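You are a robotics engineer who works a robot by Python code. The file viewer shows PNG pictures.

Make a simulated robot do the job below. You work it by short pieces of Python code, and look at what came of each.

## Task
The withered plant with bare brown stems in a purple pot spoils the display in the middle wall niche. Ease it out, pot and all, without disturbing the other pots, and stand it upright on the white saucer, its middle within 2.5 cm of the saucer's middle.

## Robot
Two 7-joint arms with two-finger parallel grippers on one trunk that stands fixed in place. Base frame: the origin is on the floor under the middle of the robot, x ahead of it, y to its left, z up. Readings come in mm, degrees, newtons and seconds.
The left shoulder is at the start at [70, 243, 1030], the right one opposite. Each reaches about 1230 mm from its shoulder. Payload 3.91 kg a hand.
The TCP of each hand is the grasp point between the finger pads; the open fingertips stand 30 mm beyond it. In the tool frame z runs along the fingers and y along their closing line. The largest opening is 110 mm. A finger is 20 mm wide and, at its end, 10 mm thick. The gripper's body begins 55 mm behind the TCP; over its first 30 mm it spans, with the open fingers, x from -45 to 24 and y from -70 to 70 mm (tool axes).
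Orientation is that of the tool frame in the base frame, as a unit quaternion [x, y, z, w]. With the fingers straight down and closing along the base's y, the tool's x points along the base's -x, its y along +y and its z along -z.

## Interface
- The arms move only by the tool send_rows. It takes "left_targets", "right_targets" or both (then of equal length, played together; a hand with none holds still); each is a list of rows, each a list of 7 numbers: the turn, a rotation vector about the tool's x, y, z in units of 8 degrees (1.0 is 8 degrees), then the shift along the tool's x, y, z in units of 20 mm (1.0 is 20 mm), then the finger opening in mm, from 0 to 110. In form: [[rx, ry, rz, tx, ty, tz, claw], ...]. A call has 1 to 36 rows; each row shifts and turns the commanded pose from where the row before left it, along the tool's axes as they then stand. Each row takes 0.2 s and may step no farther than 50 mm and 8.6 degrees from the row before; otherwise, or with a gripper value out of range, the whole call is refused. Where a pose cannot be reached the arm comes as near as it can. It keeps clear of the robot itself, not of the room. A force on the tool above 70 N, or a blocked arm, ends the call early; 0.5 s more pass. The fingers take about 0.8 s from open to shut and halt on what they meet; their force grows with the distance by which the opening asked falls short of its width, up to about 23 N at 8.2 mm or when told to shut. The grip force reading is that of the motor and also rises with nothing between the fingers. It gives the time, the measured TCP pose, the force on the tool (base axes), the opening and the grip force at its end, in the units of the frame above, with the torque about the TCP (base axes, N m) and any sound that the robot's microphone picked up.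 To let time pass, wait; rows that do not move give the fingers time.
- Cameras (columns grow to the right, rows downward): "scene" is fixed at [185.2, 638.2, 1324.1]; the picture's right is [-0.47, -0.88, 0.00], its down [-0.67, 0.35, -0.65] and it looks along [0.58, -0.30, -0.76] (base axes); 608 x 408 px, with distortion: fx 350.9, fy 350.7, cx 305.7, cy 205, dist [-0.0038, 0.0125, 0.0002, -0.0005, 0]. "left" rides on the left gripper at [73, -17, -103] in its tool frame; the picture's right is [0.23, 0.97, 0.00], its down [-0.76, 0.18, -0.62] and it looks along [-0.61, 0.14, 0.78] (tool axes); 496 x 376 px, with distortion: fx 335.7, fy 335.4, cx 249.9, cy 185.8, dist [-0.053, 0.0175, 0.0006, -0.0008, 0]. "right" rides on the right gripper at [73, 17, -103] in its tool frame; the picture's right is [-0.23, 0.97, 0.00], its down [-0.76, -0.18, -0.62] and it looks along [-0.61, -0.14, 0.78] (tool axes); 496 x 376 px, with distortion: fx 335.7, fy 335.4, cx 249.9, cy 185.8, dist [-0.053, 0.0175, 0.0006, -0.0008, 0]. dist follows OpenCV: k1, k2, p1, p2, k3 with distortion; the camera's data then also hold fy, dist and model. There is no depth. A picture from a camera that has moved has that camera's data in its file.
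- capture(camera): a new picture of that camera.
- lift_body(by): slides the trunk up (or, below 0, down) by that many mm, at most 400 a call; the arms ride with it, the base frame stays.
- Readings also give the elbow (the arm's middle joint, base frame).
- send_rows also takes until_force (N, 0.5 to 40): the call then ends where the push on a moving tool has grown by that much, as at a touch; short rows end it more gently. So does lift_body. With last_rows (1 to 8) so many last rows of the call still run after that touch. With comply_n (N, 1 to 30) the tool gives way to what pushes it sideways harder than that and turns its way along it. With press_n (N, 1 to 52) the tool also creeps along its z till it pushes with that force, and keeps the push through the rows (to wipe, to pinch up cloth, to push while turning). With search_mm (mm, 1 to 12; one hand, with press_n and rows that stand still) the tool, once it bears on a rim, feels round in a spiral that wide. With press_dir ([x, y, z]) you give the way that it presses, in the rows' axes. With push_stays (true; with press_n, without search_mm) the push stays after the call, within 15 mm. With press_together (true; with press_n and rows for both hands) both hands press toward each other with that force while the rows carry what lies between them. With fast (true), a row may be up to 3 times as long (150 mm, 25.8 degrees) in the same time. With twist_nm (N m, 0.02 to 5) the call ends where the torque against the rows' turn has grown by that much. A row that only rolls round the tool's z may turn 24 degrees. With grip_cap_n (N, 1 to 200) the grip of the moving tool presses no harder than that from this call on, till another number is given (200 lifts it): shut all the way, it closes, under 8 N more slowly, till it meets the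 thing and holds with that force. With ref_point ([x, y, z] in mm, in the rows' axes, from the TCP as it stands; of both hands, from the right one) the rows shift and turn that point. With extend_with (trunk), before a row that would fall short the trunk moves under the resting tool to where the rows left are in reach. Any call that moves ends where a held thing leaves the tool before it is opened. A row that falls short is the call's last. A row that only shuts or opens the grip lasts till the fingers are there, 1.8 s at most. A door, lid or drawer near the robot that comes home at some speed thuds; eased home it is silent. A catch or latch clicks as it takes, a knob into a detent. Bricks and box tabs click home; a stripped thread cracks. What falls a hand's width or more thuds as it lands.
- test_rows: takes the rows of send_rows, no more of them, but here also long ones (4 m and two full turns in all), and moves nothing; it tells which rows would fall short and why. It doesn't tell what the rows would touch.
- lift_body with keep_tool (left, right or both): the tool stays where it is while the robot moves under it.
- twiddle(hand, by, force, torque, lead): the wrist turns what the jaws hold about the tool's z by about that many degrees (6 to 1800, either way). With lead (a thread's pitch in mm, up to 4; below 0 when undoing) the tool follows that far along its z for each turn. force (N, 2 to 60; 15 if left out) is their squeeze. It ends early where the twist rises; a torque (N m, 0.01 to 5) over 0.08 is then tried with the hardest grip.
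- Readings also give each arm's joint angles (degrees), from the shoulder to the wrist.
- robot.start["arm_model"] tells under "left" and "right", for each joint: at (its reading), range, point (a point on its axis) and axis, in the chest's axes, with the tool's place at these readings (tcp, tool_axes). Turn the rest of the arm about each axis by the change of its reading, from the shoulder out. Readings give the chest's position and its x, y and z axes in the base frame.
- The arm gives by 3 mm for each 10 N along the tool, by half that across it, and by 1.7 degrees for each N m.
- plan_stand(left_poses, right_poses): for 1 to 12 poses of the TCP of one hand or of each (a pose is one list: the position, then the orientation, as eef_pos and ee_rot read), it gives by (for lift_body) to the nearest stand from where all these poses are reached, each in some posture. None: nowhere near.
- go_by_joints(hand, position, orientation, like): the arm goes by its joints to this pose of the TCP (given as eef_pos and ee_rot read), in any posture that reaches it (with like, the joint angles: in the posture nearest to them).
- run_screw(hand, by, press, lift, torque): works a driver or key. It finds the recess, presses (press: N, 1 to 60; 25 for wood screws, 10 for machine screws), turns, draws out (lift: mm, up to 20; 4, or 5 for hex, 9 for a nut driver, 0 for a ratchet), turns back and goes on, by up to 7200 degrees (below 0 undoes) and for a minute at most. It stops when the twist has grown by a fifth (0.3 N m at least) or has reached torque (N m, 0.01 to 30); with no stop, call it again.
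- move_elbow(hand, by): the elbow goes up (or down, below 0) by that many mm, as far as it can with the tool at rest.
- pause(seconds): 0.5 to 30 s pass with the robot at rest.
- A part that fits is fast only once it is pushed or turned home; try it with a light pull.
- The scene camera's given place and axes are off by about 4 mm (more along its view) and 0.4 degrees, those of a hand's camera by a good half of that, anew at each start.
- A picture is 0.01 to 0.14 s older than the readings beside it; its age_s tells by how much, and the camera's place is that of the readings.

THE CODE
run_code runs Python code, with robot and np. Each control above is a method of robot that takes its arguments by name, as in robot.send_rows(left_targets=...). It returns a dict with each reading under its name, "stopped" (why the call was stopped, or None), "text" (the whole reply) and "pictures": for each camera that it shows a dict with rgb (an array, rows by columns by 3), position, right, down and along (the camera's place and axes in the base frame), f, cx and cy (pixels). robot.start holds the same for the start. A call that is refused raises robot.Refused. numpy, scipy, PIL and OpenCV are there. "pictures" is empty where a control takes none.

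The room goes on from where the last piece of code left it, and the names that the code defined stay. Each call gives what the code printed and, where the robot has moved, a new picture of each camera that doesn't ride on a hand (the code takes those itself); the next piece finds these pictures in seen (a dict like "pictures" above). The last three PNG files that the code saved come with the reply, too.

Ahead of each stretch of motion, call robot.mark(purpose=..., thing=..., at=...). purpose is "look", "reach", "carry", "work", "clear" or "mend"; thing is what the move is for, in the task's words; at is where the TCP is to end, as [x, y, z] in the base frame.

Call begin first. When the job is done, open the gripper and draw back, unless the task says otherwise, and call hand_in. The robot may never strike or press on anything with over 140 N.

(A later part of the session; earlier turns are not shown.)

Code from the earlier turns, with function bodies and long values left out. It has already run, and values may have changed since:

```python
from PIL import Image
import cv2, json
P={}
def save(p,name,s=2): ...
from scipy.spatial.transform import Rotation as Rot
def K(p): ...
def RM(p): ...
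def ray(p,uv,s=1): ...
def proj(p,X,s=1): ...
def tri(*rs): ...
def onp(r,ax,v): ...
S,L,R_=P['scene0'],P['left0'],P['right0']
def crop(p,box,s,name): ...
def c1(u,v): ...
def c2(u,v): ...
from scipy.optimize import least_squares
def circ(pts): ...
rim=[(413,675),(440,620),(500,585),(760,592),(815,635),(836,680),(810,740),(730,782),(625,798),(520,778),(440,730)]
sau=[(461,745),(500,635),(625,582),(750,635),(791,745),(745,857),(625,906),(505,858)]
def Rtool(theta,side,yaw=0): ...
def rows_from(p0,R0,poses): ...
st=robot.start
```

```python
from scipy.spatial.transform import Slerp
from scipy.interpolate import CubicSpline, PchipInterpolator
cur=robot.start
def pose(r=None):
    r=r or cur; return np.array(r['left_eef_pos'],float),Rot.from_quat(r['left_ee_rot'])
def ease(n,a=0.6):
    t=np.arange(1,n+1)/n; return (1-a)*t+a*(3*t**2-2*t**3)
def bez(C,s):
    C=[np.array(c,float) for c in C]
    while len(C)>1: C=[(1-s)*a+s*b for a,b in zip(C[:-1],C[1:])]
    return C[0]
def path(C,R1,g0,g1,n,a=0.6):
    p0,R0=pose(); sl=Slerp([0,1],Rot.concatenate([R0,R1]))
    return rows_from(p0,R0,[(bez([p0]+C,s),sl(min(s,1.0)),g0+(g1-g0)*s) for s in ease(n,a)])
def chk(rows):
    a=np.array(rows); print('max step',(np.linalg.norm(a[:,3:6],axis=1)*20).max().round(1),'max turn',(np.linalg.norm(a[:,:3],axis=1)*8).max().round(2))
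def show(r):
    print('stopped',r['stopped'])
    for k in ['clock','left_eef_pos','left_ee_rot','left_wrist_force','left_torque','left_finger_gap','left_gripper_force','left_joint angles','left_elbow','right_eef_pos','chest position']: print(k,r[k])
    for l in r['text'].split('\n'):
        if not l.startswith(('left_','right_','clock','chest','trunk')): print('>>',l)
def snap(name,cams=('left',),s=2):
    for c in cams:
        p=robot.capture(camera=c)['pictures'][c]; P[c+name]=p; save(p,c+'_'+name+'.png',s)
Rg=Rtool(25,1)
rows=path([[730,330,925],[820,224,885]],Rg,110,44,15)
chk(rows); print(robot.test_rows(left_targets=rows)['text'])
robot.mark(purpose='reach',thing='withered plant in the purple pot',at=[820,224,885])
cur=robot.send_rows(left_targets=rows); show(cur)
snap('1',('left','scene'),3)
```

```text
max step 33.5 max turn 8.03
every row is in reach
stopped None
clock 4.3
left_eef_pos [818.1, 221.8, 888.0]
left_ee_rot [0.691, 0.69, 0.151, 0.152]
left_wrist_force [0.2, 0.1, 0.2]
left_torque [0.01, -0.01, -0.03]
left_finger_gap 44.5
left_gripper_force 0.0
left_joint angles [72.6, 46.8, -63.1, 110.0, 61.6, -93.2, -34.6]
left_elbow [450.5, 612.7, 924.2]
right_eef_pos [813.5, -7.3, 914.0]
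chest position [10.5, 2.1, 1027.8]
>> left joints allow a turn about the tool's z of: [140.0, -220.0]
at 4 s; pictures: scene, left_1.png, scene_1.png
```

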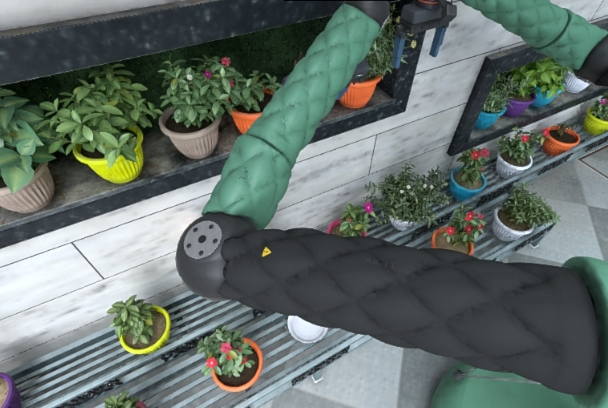

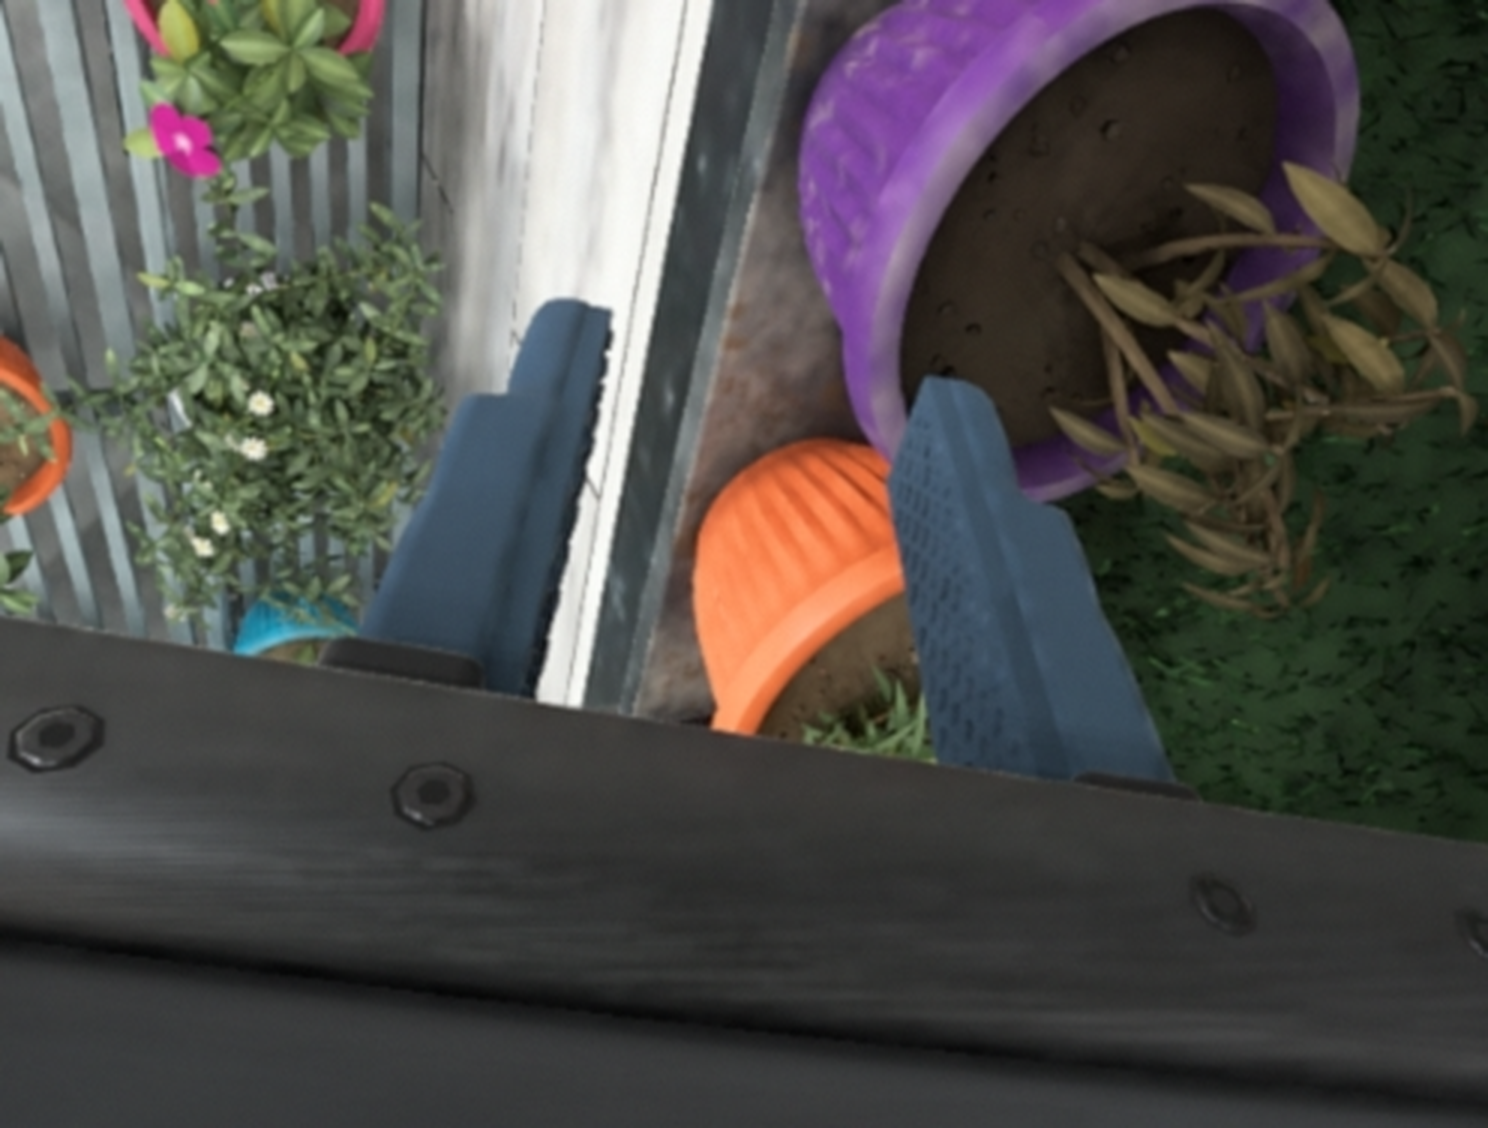

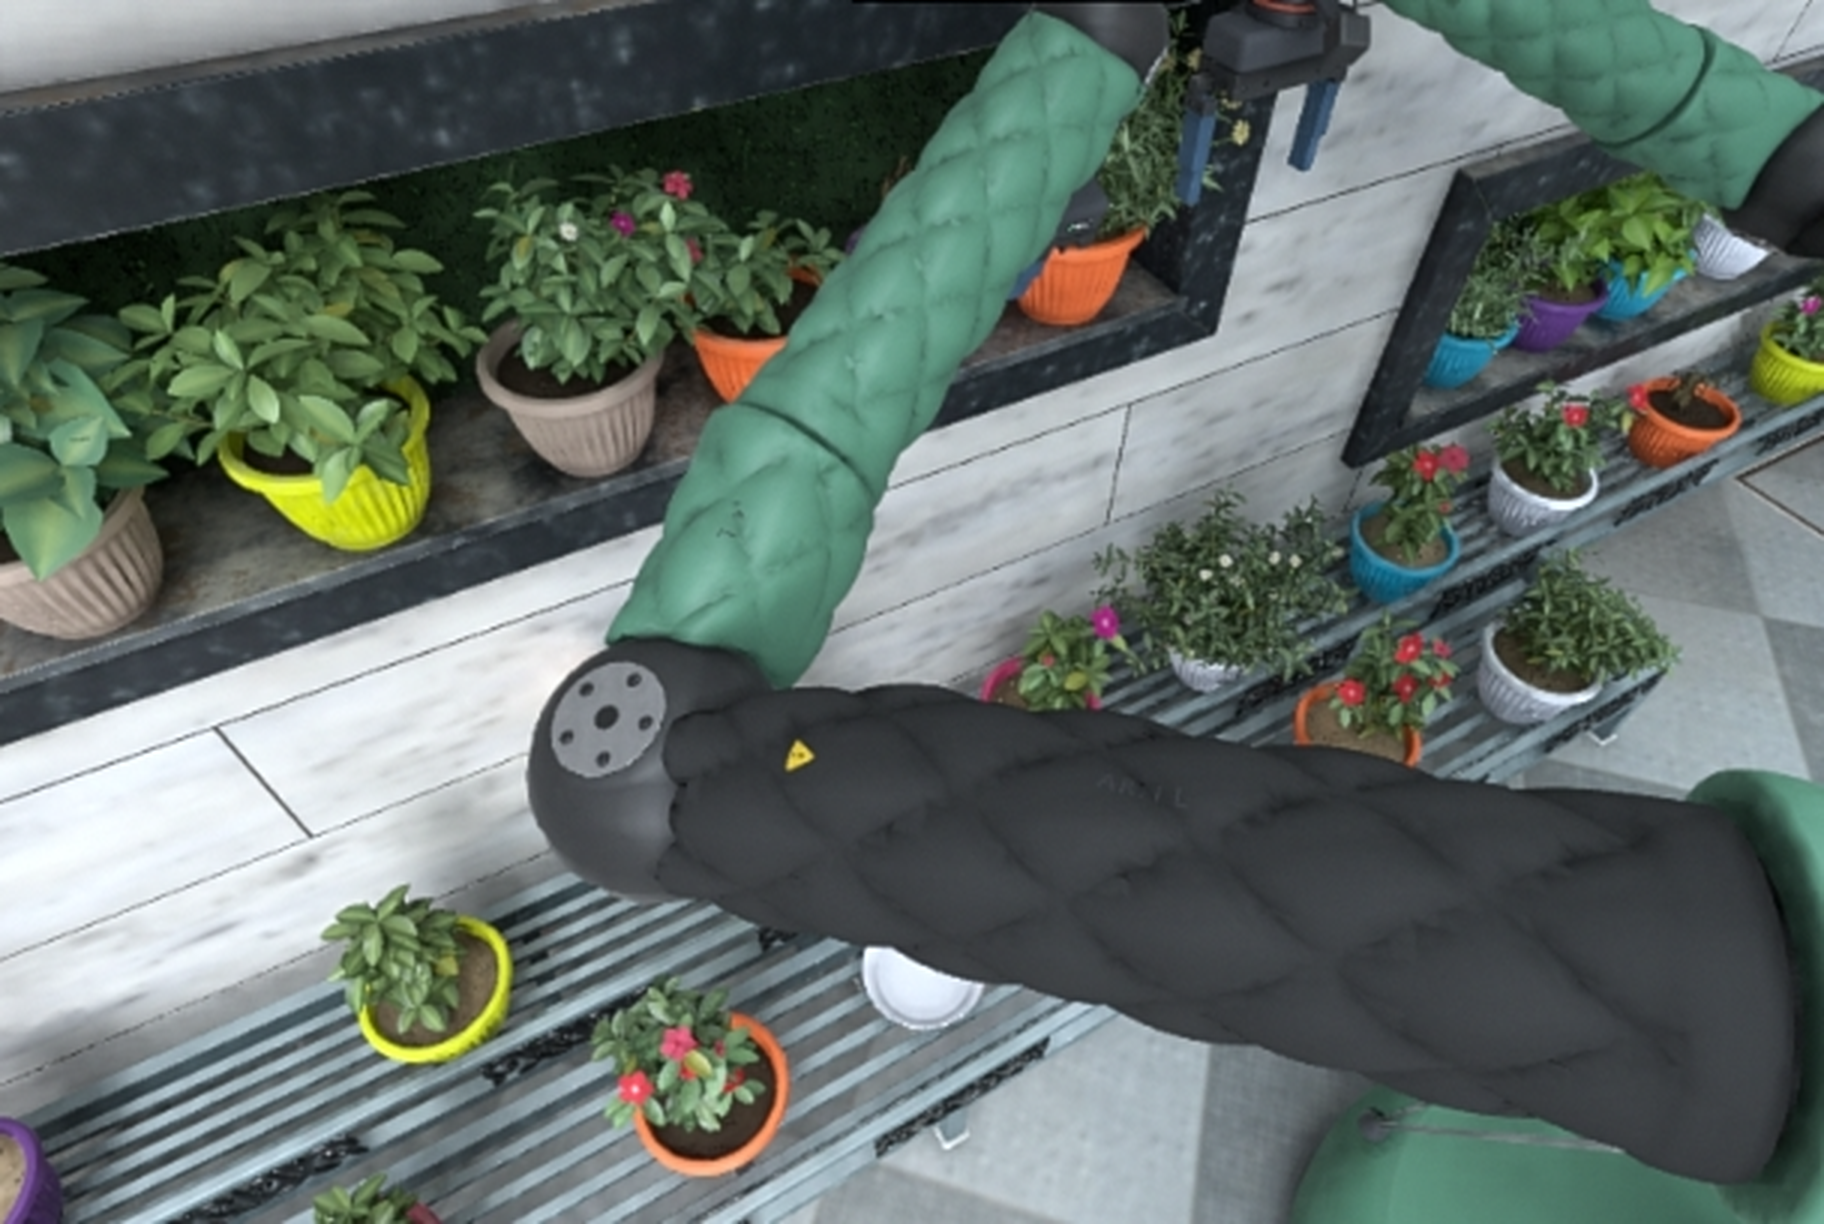

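```python
L1=P['left1']
print({k:v for k,v in L1.items() if k!='rgb'})
crop(L1,(255,0,470,180),7,'c1.png')
crop(R_,(436,70,496,170),12,'c2.png')
print('magenta',tri(ray(S,(1105,621),3),ray(L1,(184,142),3)))
print('w1',tri(ray(S,(1226,562),3),ray(L1,(260,403),3)))
print('w2',tri(ray(S,(1275,558),3),ray(L1,(218,522),3)))
print('stem',tri(c1(632,715),ray(L1,(1065,255),3)))
# sill line in L1, intersect with planes seen from R0 and L0
def plane(p,a,b,s):
    o,d1=ray(p,a,s);_,d2=ray(p,b,s);n=np.cross(d1,d2);return o,n/np.linalg.norm(n)
def line_x_z(pl,y=220):
    A=[];b=[]
    for o,n in pl: A.append([n[0],n[2]]);b.append(n@o-n[1]*y)
    return np.linalg.lstsq(np.array(A),np.array(b),rcond=None)[0].round(1)
print('frame bottom',line_x_z([plane(L1,(711,0),(583,705),3),plane(R_,(345,248),(990,115),2)]))
print('sill front',line_x_z([plane(L1,(775,0),(620,710),3),plane(R_,(428,263),(990,149),2)]))
print('sill strip back',line_x_z([plane(L1,(803,0),(635,712),3),plane(R_,(428,279),(990,162),2)]))
```

```text
{'position': array([760.6, 295.8, 975.8]), 'right': array([0.8841, 0.2255, 0.4093]), 'down': array([-0.1029, -0.7604,  0.6411]), 'along': array([ 0.4559, -0.609 , -0.6491]), 'f': 335.7, 'cx': 249.9, 'cy': 185.8, 'fy': 335.4, 'dist': array([-0.053 ,  0.0175,  0.0006, -0.0008,  0.    ]), 'model': 'radial', 'age_s': 0.055}
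magenta (array([756.6, 103.2, 440.9]), [0.2, 0.2])
w1 (array([778.7, -72.2, 419. ]), [14.1, 14.1])
w2 (array([ 751.9, -136.1,  428.4]), [1.0, 1.0])
stem (array([949.3, 223.2, 802.4]), [3.0, 3.0])
frame bottom [ 620.7 1277.1]
sill front [758.6 979.8]
sill strip back [748.3 997.4]
at 4 s; pictures: c1.png, c2.png
```

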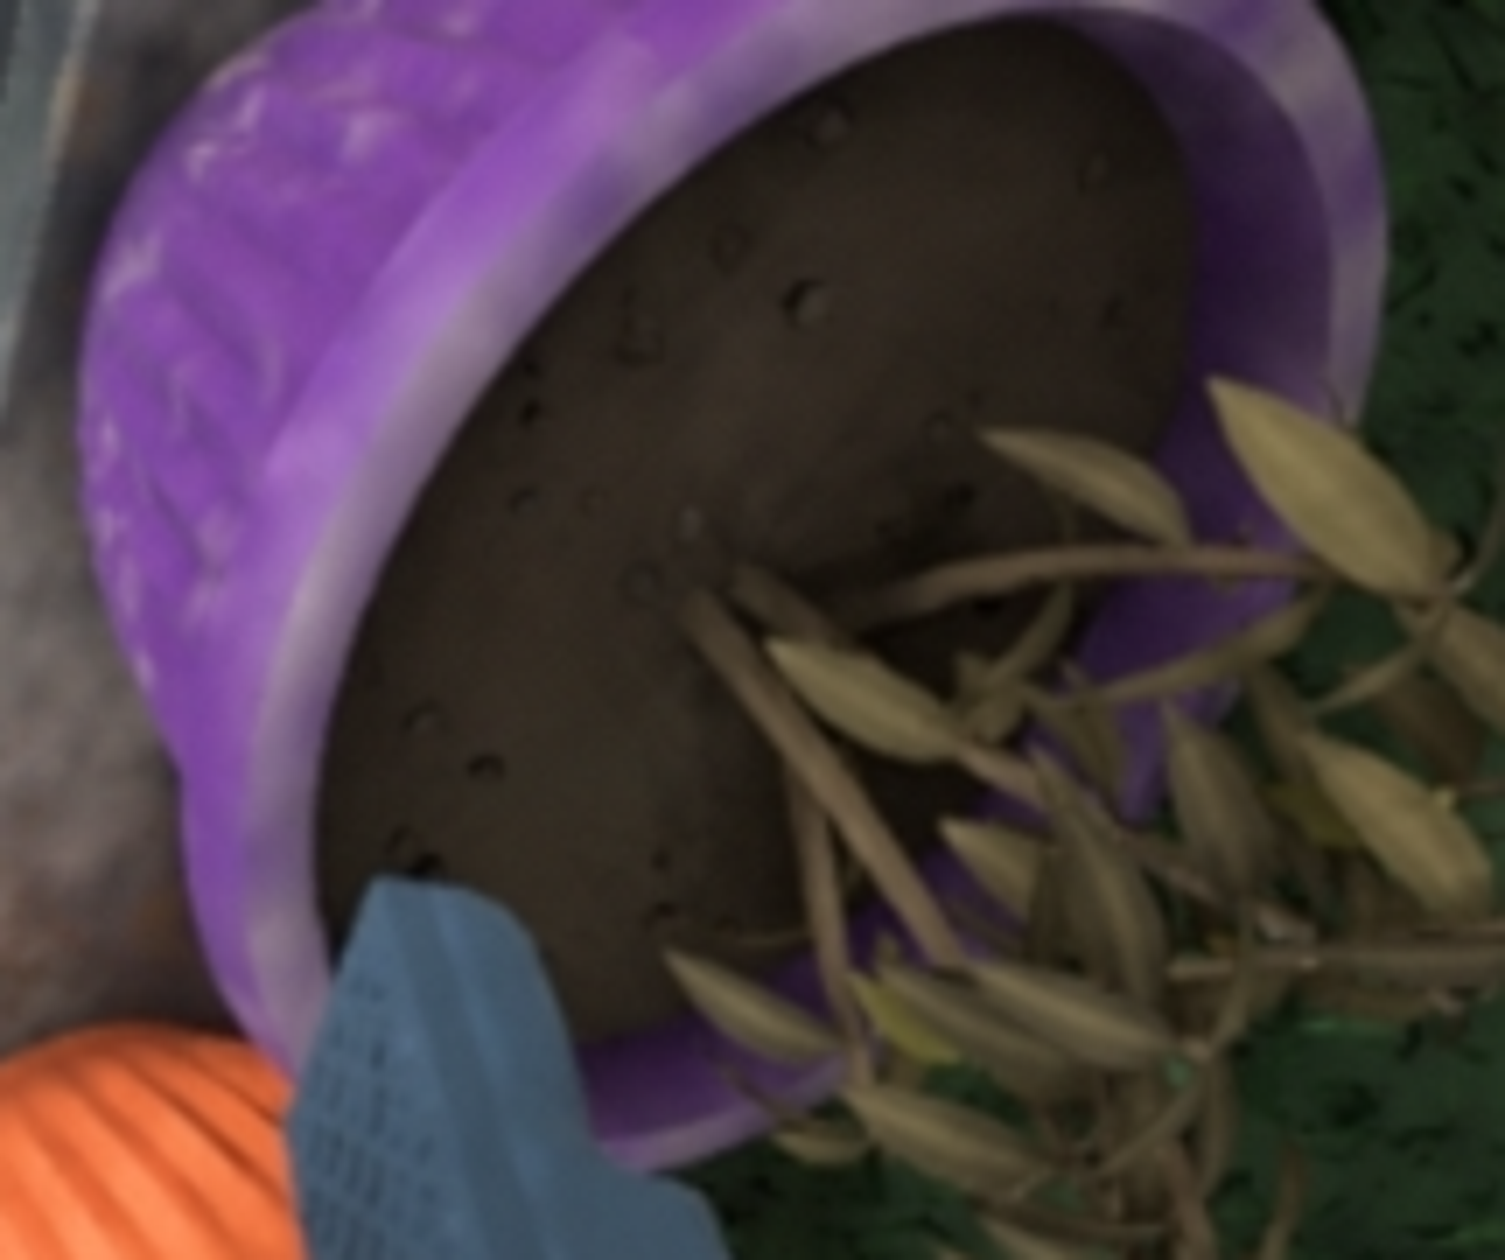

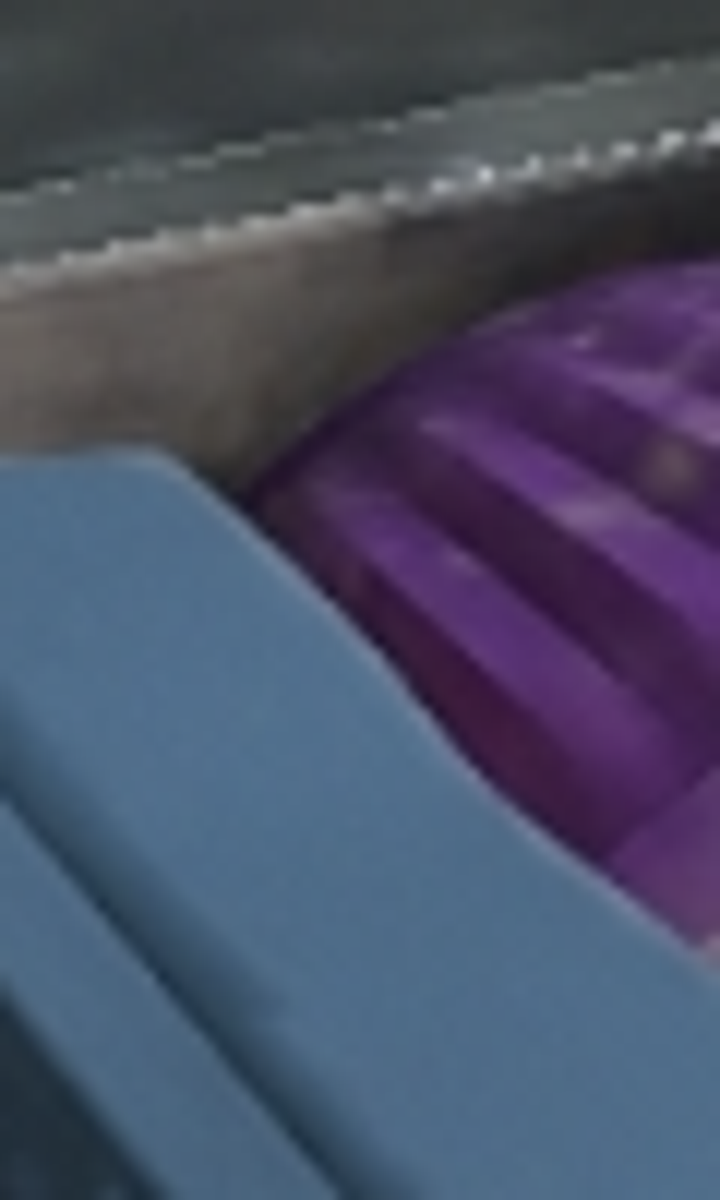

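```python
def l1(u,v): return ray(L1,(u+255*7,v),7)
inner=[(314,830),(330,700),(385,570),(470,415),(580,275),(700,160),(850,62),(1000,14),(1100,8),(1220,58),(1300,160),(1333,280),(1325,390),(620,1140),(720,1108),(330,950)]
outer=[(1315,0),(1365,100),(1388,230),(1375,380),(650,1172),(760,1135),(243,820),(262,680),(330,520),(430,345),(550,185),(700,55),(255,950)]
soil=[(1050,20),(1130,80),(1185,170),(1198,260),(1180,400),(1090,625),(985,800),(870,905),(680,1020),(590,1045)]
skirt=[(183,790),(195,880),(230,1000),(290,410),(400,255),(520,120),(610,30)]
for z in [795,800,805,810,815,820]:
    print(z,'in',circ([onp(l1(*q),2,z) for q in inner]),'out',circ([onp(l1(*q),2,z) for q in outer]),'scene',circ([onp(c1(*q),2,z) for q in rim])[0])
for z in [775,780,785,790,795,800]:
    print(z,'soil',circ([onp(l1(*q),2,z) for q in soil]),'skirt',circ([onp(l1(*q),2,z) for q in skirt]), onp(l1(740,585),2,z), onp(ray(R_,(436*12+610,70*12+862),12),2,z))
```

```text
795 in (array([979.6, 212. ,  69.4]), np.float64(1.1)) out (array([978.9, 212.6,  77.8]), np.float64(0.8)) scene [988.1 208.3  75.9]
800 in (array([973.6, 214.3,  67.4]), np.float64(1.0)) out (array([972.8, 214.9,  75.7]), np.float64(0.8)) scene [980.5 212.4  75.1]
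805 in (array([967.5, 216.6,  65.5]), np.float64(1.0)) out (array([966.8, 217.2,  73.5]), np.float64(0.7)) scene [972.9 216.4  74.4]
810 in (array([961.4, 218.9,  63.6]), np.float64(0.9)) out (array([960.8, 219.5,  71.4]), np.float64(0.7)) scene [965.3 220.5  73.7]
815 in (array([955.4, 221.2,  61.7]), np.float64(0.9)) out (array([954.7, 221.8,  69.2]), np.float64(0.7)) scene [957.8 224.6  73. ]
820 in (array([949.3, 223.6,  59.8]), np.float64(0.9)) out (array([948.7, 224.1,  67. ]), np.float64(0.6)) scene [950.2 228.6  72.3]
775 soil (array([982.5, 209.9,  67.9]), np.float64(1.9)) skirt (array([988.5, 207.6,  81.8]), np.float64(0.6)) [981.3 211.6 775. ] [925.2 175.1 775. ]
780 soil (array([977. , 212. ,  66.2]), np.float64(1.8)) skirt (array([982.8, 209.8,  79.7]), np.float64(0.6)) [975.8 213.7 780. ] [921.3 171.7 780. ]
785 soil (array([971.4, 214.2,  64.5]), np.float64(1.7)) skirt (array([977. , 212. ,  77.6]), np.float64(0.6)) [970.3 215.8 785. ] [917.5 168.4 785. ]
790 soil (array([966. , 216.3,  62.8]), np.float64(1.7)) skirt (array([971.4, 214.2,  75.5]), np.float64(0.6)) [964.8 217.8 790. ] [913.7 165.  790. ]
795 soil (array([960.4, 218.4,  61.1]), np.float64(1.7)) skirt (array([965.6, 216.4,  73.4]), np.float64(0.6)) [959.3 219.9 795. ] [909.8 161.7 795. ]
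800 soil (array([954.9, 220.6,  59.4]), np.float64(1.6)) skirt (array([960.1, 218.6,  71.5]), np.float64(0.5)) [953.8 222.  800. ] [906.  158.3 800. ]
at 4 s; pictures: none, as the robot has not moved
```

```python
for x in [930,950,970,990]:
    print(x,[onp(c1(*q),0,x) for q in [(570,420),(715,405),(520,490),(755,450)]])
    print('   L',[onp(ray(L1,q,3),0,x) for q in [(1470,410),(1280,612),(1390,250),(1050,408),(1165,535),(1315,397)]])
def draw(p,polys,name,s=3,box=None):
    im=cv2.resize(p['rgb'],None,fx=s,fy=s,interpolation=cv2.INTER_CUBIC).copy()
    for X,c in polys:
        X=np.array(X,float); ok=((X-p['position'])@p['along'])>20
        uv=proj(p,X[ok],s); cv2.polylines(im,[uv.round().astype(np.int32)],False,c,1,cv2.LINE_AA)
    if box: im=im[box[1]*s:box[3]*s,box[0]*s:box[2]*s]
    Image.fromarray(im).save(name)
def ring(c,r,R=None):
    a=np.linspace(0,2*np.pi,73); X=np.c_[r*np.cos(a),r*np.sin(a),0*a]
    if R is not None: X=R.apply(X)
    return X+np.array(c,float)
prof=[(803,74),(792,74),(790,66),(760,62),(735,56),(715,48),(700,38)]
draw(S,[(ring([971,217,z],r),(255,255,0)) for z,r in prof],'c1.png',10,(260,40,350,135))
draw(L1,[(ring([969,216,z],r),(255,255,0)) for z,r in prof],'c2.png',4,(220,0,496,220))
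```

```text
930 [array([930. , 258.6, 923. ]), array([930. , 208.1, 916.4]), array([930. , 276. , 905.1]), array([930. , 193. , 898.6])]
   L [array([930. , 246.2, 908.3]), array([930. , 198.5, 903. ]), array([930. , 260.3, 882.8]), array([930. , 197.5, 832.3]), array([930. , 193.7, 874.4]), array([930. , 234.1, 885.6])]
950 [array([950. , 248.4, 912.2]), array([950. , 196.5, 905.5]), array([950. , 266.3, 893.8]), array([950. , 181. , 887.2])]
   L [array([950. , 240.3, 900.3]), array([950. , 187. , 894.4]), array([950. , 256.1, 871.8]), array([950. , 185.9, 815.4]), array([950. , 181.7, 862.4]), array([950. , 226.8, 874.9])]
970 [array([970. , 238.2, 901.4]), array([970. , 185. , 894.5]), array([970. , 256.6, 882.6]), array([970. , 169.1, 875.8])]
   L [array([970. , 234.4, 892.4]), array([970. , 175.5, 885.8]), array([970. , 251.9, 860.8]), array([970. , 174.3, 798.5]), array([970. , 169.6, 850.4]), array([970. , 219.5, 864.3])]
990 [array([990. , 228. , 890.6]), array([990. , 173.4, 883.6]), array([990. , 246.8, 871.3]), array([990. , 157.1, 864.4])]
   L [array([990. , 228.6, 884.4]), array([990. , 164. , 877.2]), array([990. , 247.7, 849.8]), array([990. , 162.7, 781.5]), array([990. , 157.6, 838.5]), array([990. , 212.2, 853.6])]
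at 4 s; pictures: c1.png, c2.png
```

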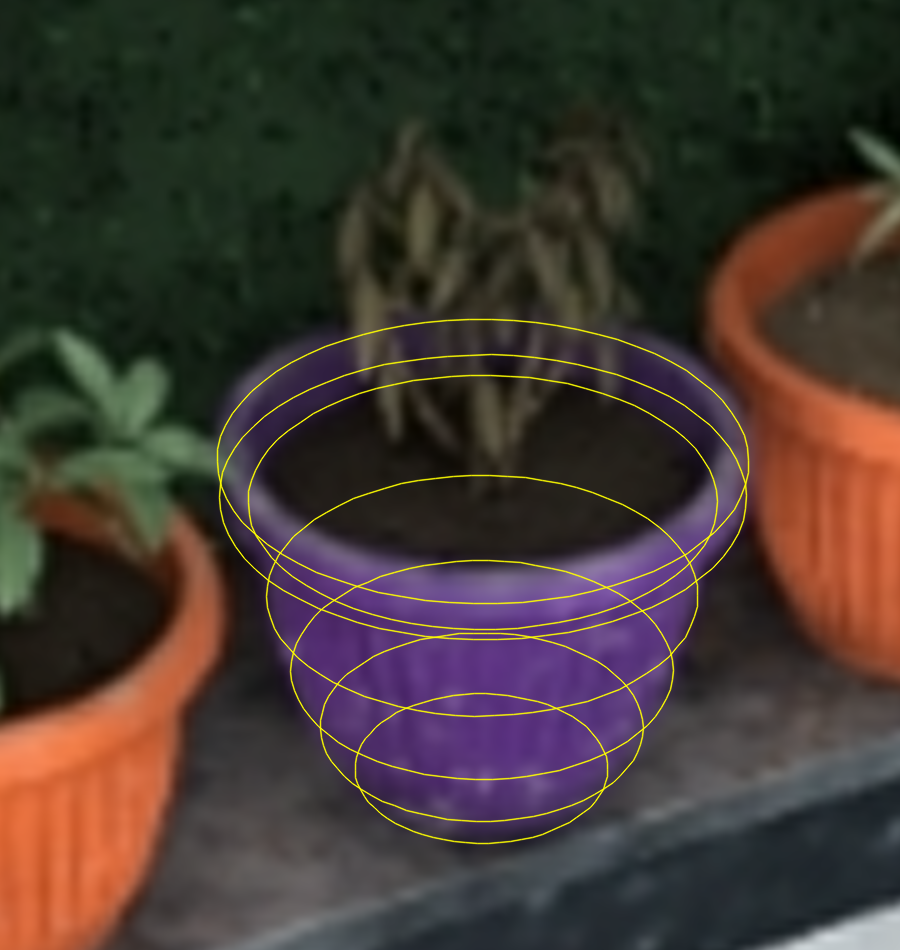

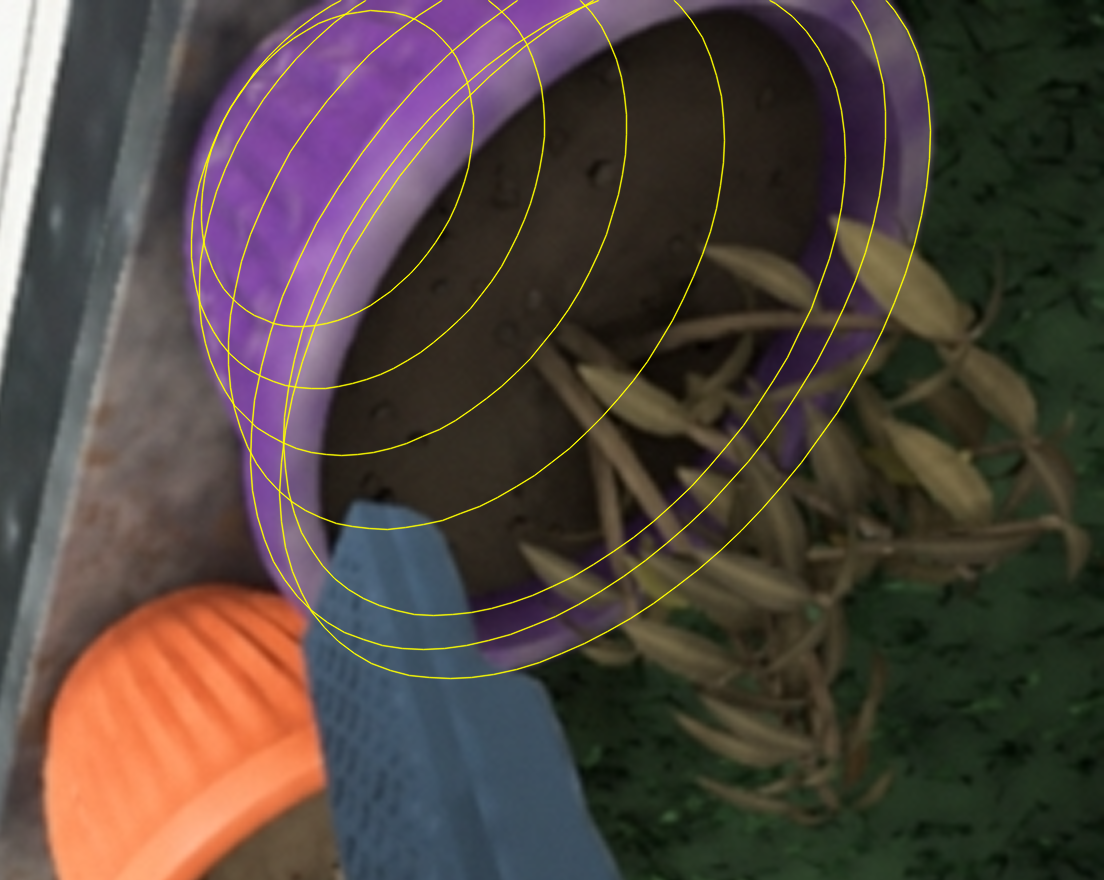

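```python
Rg=Rtool(22,1)
rows=path([[858,218,872],[878,216.5,848]],Rg,44,36,6)
chk(rows)
robot.mark(purpose='reach',thing='withered plant in the purple pot',at=[878,216.5,848])
cur=robot.send_rows(left_targets=rows); show(cur)
snap('2',('left',),3)
```

```text
max step 15.8 max turn 0.58
stopped None
clock 6.1
left_eef_pos [877.8, 215.7, 850.3]
left_ee_rot [0.695, 0.693, 0.134, 0.137]
left_wrist_force [-0.7, 0.0, -0.1]
left_torque [-0.03, -0.04, -0.04]
left_finger_gap 36.4
left_gripper_force 0.1
left_joint angles [71.9, 42.3, -64.4, 100.2, 60.7, -90.8, -39.3]
left_elbow [476.9, 583.1, 912.4]
right_eef_pos [813.4, -7.4, 914.1]
chest position [10.8, 2.0, 1027.7]
>> left joints allow a turn about the tool's z of: [140.0, -240.0]
at 6 s; pictures: scene, left_2.png
```

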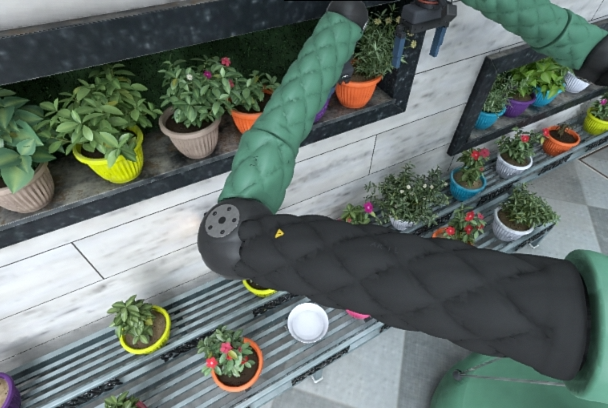

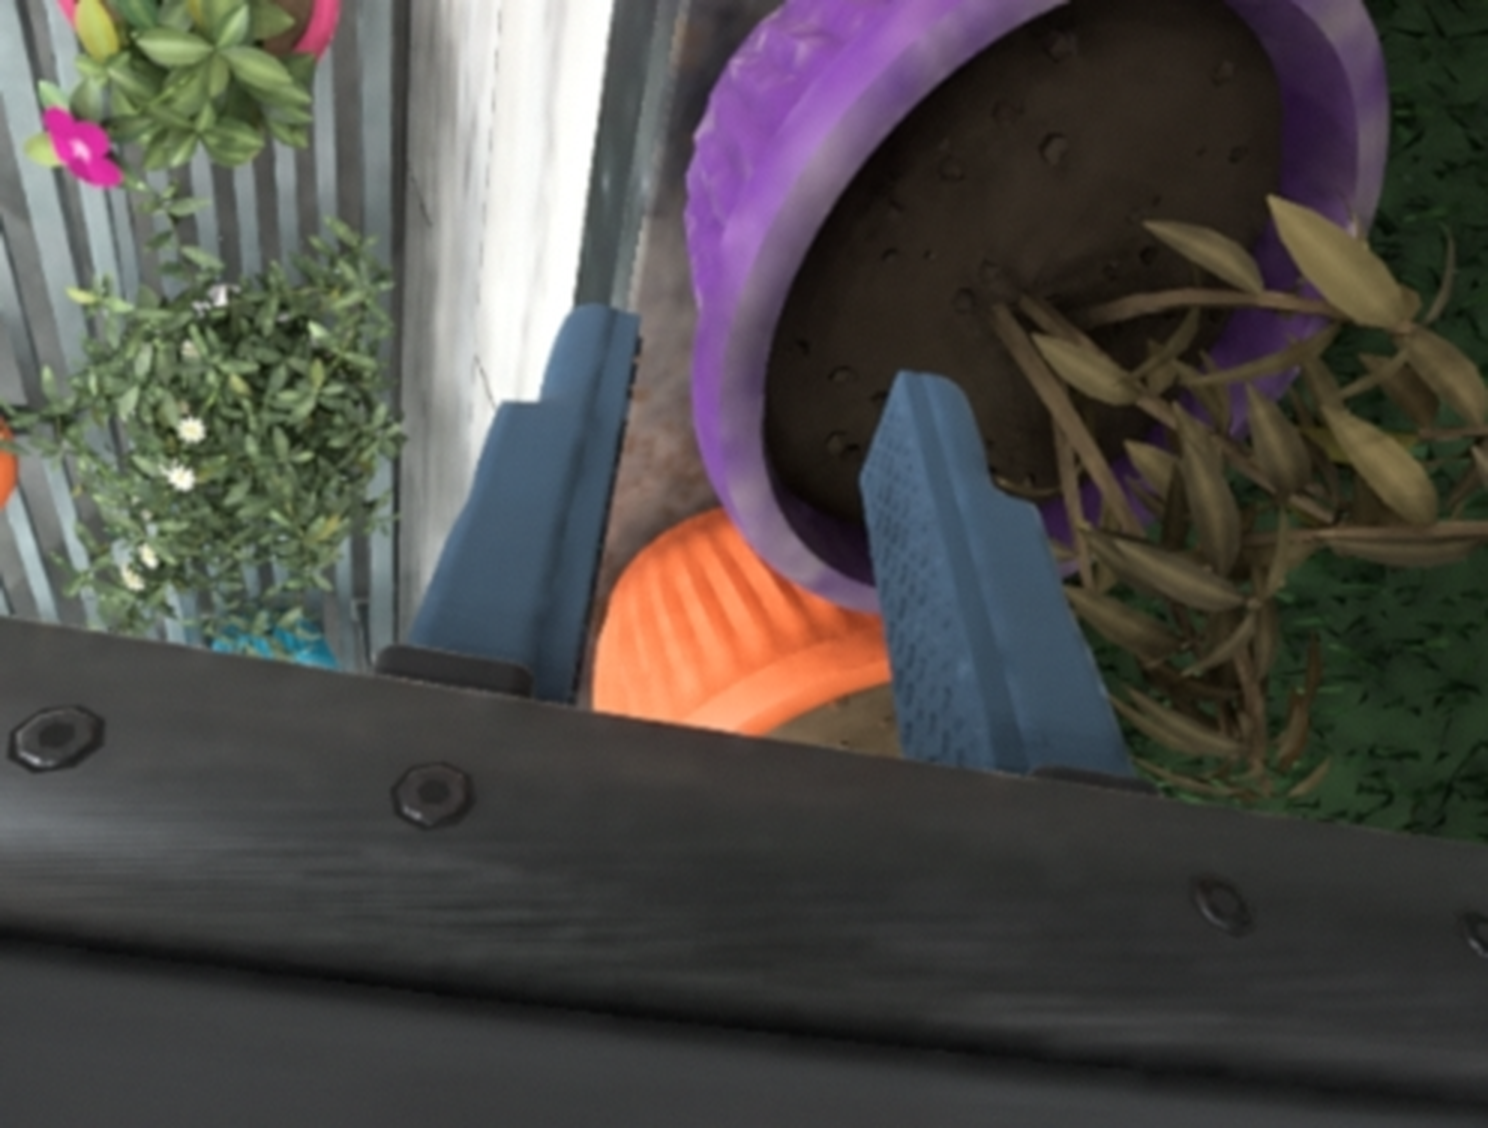

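```python
L2=P['left2']
def l2(u,v): return ray(L2,(u,v),3)
inner2=[(763,420),(770,340),(800,260),(860,165),(930,85),(1000,30),(1068,2),(1295,5),(1340,70),(1358,140),(1355,210),(775,500),(810,555),(865,583)]
outer2=[(1365,5),(1385,70),(1391,130),(1380,215),(790,580),(835,602),(875,612)]
soil2=[(1230,2),(1270,60),(1284,130),(1275,190),(1225,320),(1165,410),(1060,497),(850,520),(800,500)]
for z in [795,800,805,810]:
    print(z,'in1',circ([onp(l1(*q),2,z) for q in inner])[0],'in2',circ([onp(l2(*q),2,z) for q in inner2]),'out2',circ([onp(l2(*q),2,z) for q in outer2]))
for z in [780,785,790]:
    print(z,'soil1',circ([onp(l1(*q),2,z) for q in soil])[0],'soil2',circ([onp(l2(*q),2,z) for q in soil2]))
for a,b in [((806,303),(1054,150)),((828,122),(1061,45)),((484,769),(843,378)),((690,522),(990,269)),((643,582),(965,301)),((1095,168),(1222,71)),((637,345),(953,168))]:
    print('pebble',tri(l1(*a),l2(*b)))
for a,b in [((1211,378),(1270,197)),((977,432),(1144,223)),((767,642),(1031,336))]:
    print('leaf',tri(l1(*a),l2(*b)))
print('frame bottom',line_x_z([plane(L1,(711,0),(583,705),3),plane(L2,(613,0),(576,300),3)]))
print('sill front',line_x_z([plane(L1,(775,0),(620,710),3),plane(L2,(662,0),(614,300),3)]))
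print('sill strip back',line_x_z([plane(L1,(803,0),(635,712),3),plane(L2,(690,0),(632,300),3)]))
p,R=pose()
def finger(p,R,g):
    out=[]
    for s in (1,-1):
        X=np.array([[10,s*g/2,-55],[10,s*g/2,30],[-10,s*g/2,30],[-10,s*g/2,-55]]); out.append((p+R.apply(X),(0,255,0)))
    return out
draw(L2,finger(p,R,36.4)+[(ring([969,216,803],66.3),(255,255,0)),(ring([969,216,803],74.3),(255,255,0))],'c1.png',3)
```

```text
795 in1 [979.6 212.   69.4] in2 (array([978.3, 209.4,  71. ]), np.float64(1.0)) out2 (array([979.1, 209.4,  78.6]), np.float64(0.8))
800 in1 [973.6 214.3  67.4] in2 (array([973. , 212.1,  68.6]), np.float64(0.9)) out2 (array([973.7, 212.1,  75.9]), np.float64(0.7))
805 in1 [967.5 216.6  65.5] in2 (array([967.7, 214.8,  66.1]), np.float64(0.9)) out2 (array([968.4, 214.8,  73.2]), np.float64(0.7))
810 in1 [961.4 218.9  63.6] in2 (array([962.3, 217.6,  63.7]), np.float64(0.9)) out2 (array([963. , 217.6,  70.5]), np.float64(0.7))
780 soil1 [977.  212.   66.2] soil2 (array([975.7, 211.2,  65.9]), np.float64(2.0))
785 soil1 [971.4 214.2  64.5] soil2 (array([971. , 213.7,  63.9]), np.float64(1.9))
790 soil1 [966.  216.3  62.8] soil2 (array([966.2, 216. ,  61.8]), np.float64(1.9))
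pebble (array([955.6, 248. , 791.6]), [1.0, 1.0])
pebble (array([951.4, 264.4, 788.4]), [0.9, 0.9])
pebble (array([910.4, 211.9, 817.5]), [2.2, 2.2])
pebble (array([947.2, 226.3, 796.6]), [0.8, 0.8])
pebble (array([945.1, 219.2, 795.8]), [0.7, 0.7])
pebble (array([987. , 265.9, 791.8]), [0.7, 0.7])
pebble (array([935.9, 242. , 791. ]), [0.6, 0.6])
leaf (array([940.1, 262.1, 850.2]), [0.8, 0.8])
leaf (array([954.1, 246.3, 820. ]), [0.8, 0.8])
leaf (array([950.6, 219.7, 810.1]), [0.6, 0.6])
frame bottom [922.6 628.3]
sill front [917.5 683. ]
sill strip back [918.6 697.2]
at 6 s; pictures: c1.png
```

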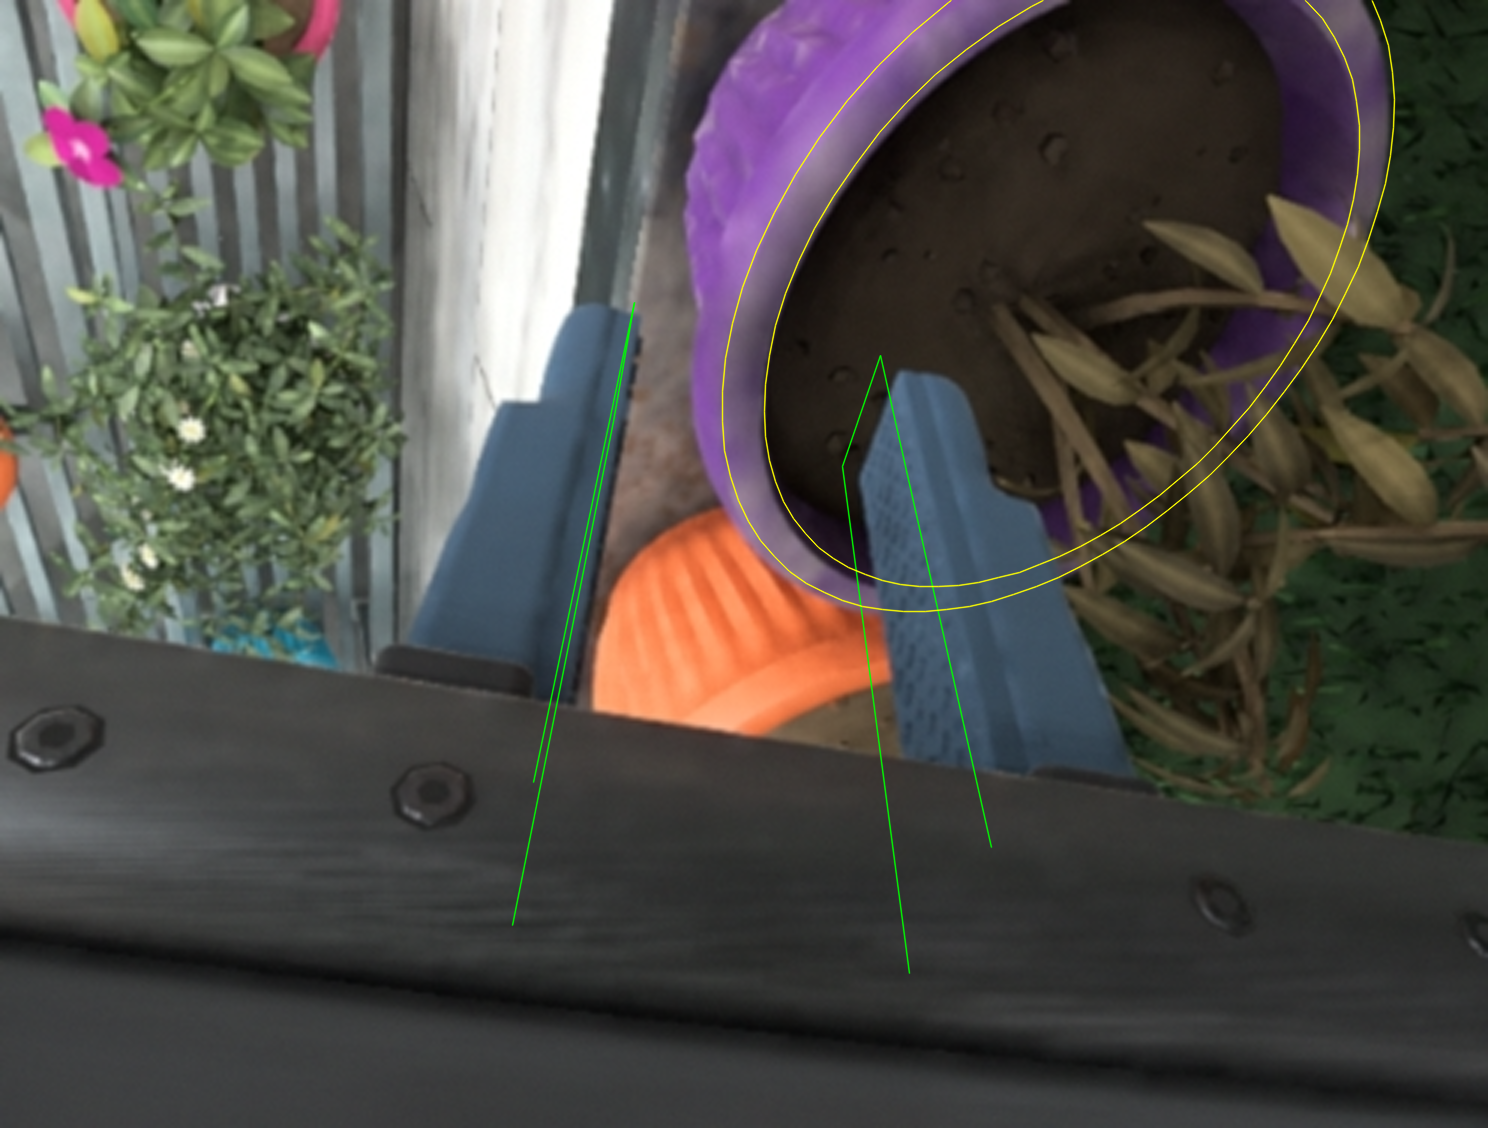

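```python
rows=path([[889.8,218,814]],Rg,36,24,7,a=0.3)
chk(rows)
robot.mark(purpose='reach',thing='withered plant in the purple pot',at=[889.8,218,815])
cur=robot.send_rows(left_targets=rows,until_force=4); show(cur)
snap('3',('left',),3)
```

```text
max step 6.3 max turn 0.05
stopped None
clock 8.7
left_eef_pos [890.5, 220.1, 812.2]
left_ee_rot [0.694, 0.694, 0.138, 0.134]
left_wrist_force [-0.2, 0.8, -0.1]
left_torque [0.03, 0.0, 0.01]
left_finger_gap 23.5
left_gripper_force 0.1
left_joint angles [70.3, 42.0, -66.0, 98.3, 58.8, -88.1, -39.8]
left_elbow [473.9, 579.5, 901.7]
right_eef_pos [813.5, -7.4, 913.8]
chest position [10.6, 1.7, 1029.7]
>> left joints allow a turn about the tool's z of: [140.0, -270.0]
at 9 s; pictures: scene, left_3.png
```

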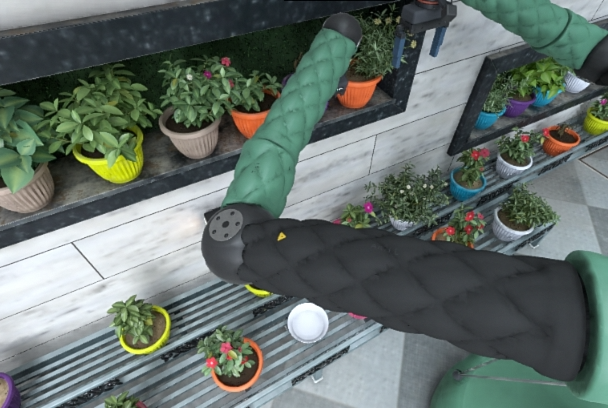

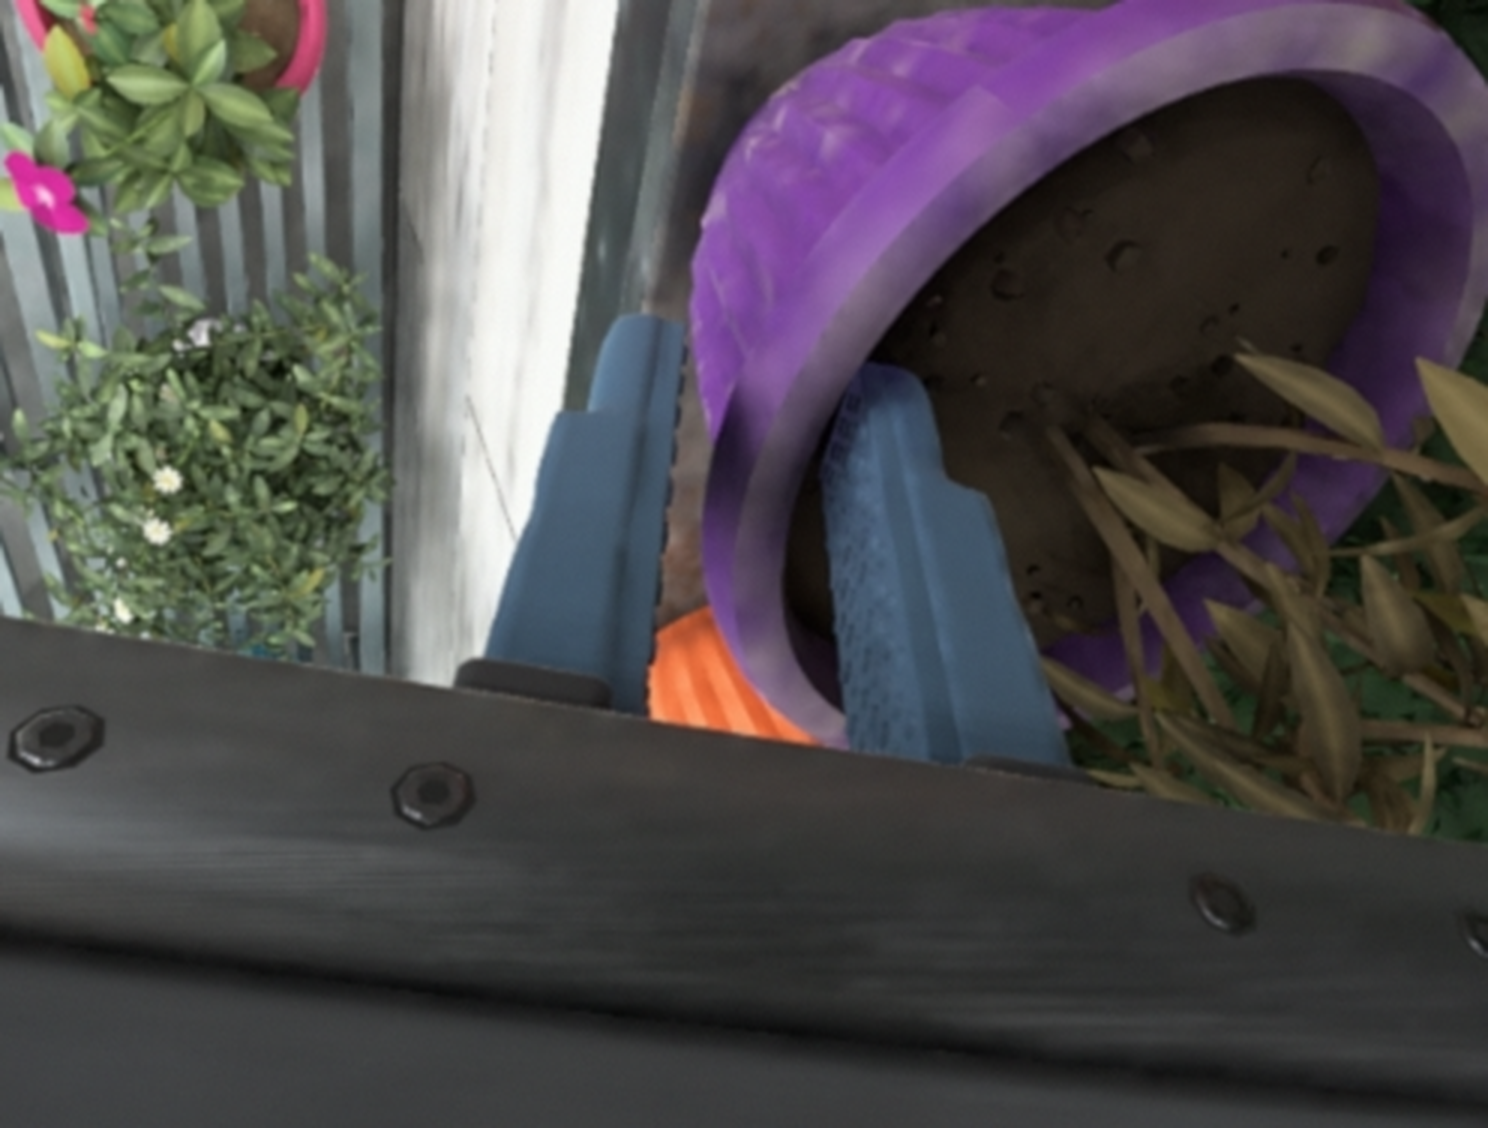

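```python
L3=P['left3']
def l3(u,v): return ray(L3,(u,v),3)
inner3=[(781,570),(790,480),(825,410),(880,335),(950,255),(1030,185),(1120,123),(1200,88),(1280,73),(1360,80),(1425,115),(1465,190),(1468,260),(1445,345),(795,650),(840,712)]
soil3=[(1310,82),(1360,125),(1380,200),(1370,280),(1325,365),(1160,580),(1060,640)]
for z in [795,800,805,810]:
    print(z,'in1',circ([onp(l1(*q),2,z) for q in inner])[0],'in2',circ([onp(l2(*q),2,z) for q in inner2])[0],'in3',circ([onp(l3(*q),2,z) for q in inner3]))
for z in [780,785,790]:
    print(z,'soil1',circ([onp(l1(*q),2,z) for q in soil])[0],'soil3',circ([onp(l3(*q),2,z) for q in soil3]))
for a,b,c in [((806,303),(1054,150),(1126,256)),((828,122),(1061,45),(1135,145)),((690,522),(990,269),(1045,392)),((643,582),(965,301),(1013,425)),((1095,168),(1222,71),(1322,170)),((637,345),(953,168),(1008,285))]:
    print('pebble',tri(l1(*a),l2(*b),l3(*c)),tri(l2(*b),l3(*c)))
r=robot.capture(camera='right'); save(r['pictures']['right'],'c1.png',2)
```

```text
795 in1 [979.6 212.   69.4] in2 [978.3 209.4  71. ] in3 (array([980. , 207.8,  72. ]), np.float64(1.7))
800 in1 [973.6 214.3  67.4] in2 [973.  212.1  68.6] in3 (array([973.3, 211.7,  68.7]), np.float64(1.6))
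805 in1 [967.5 216.6  65.5] in2 [967.7 214.8  66.1] in3 (array([966.6, 215.6,  65.3]), np.float64(1.5))
810 in1 [961.4 218.9  63.6] in2 [962.3 217.6  63.7] in3 (array([959.8, 219.5,  62. ]), np.float64(1.4))
780 soil1 [977.  212.   66.2] soil3 (array([973.2, 209.8,  69.2]), np.float64(3.1))
785 soil1 [971.4 214.2  64.5] soil3 (array([967.6, 213.1,  66.4]), np.float64(2.9))
790 soil1 [966.  216.3  62.8] soil3 (array([962. , 216.4,  63.6]), np.float64(2.8))
pebble (array([957. , 247.7, 790.1]), [1.0, 1.1, 0.2]) (array([962. , 245.5, 785.2]), [0.5, 0.5])
pebble (array([949.9, 264.5, 789.7]), [1.1, 0.8, 0.5]) (array([954.4, 262.9, 784.9]), [0.0, 0.0])
pebble (array([949.8, 225.3, 793.7]), [0.7, 0.9, 0.3]) (array([955.6, 221.8, 787.8]), [0.2, 0.2])
pebble (array([948.4, 217.6, 791.9]), [0.7, 0.9, 0.5]) (array([955.2, 213. , 784.5]), [0.1, 0.1])
pebble (array([983.5, 266.3, 794.8]), [0.8, 0.6, 0.2]) (array([985.3, 265.7, 793.4]), [0.2, 0.2])
pebble (array([936.3, 241.9, 790.6]), [0.6, 0.7, 0.0]) (array([939.6, 240.1, 786.7]), [0.2, 0.2])
at 9 s; pictures: c1.png
```

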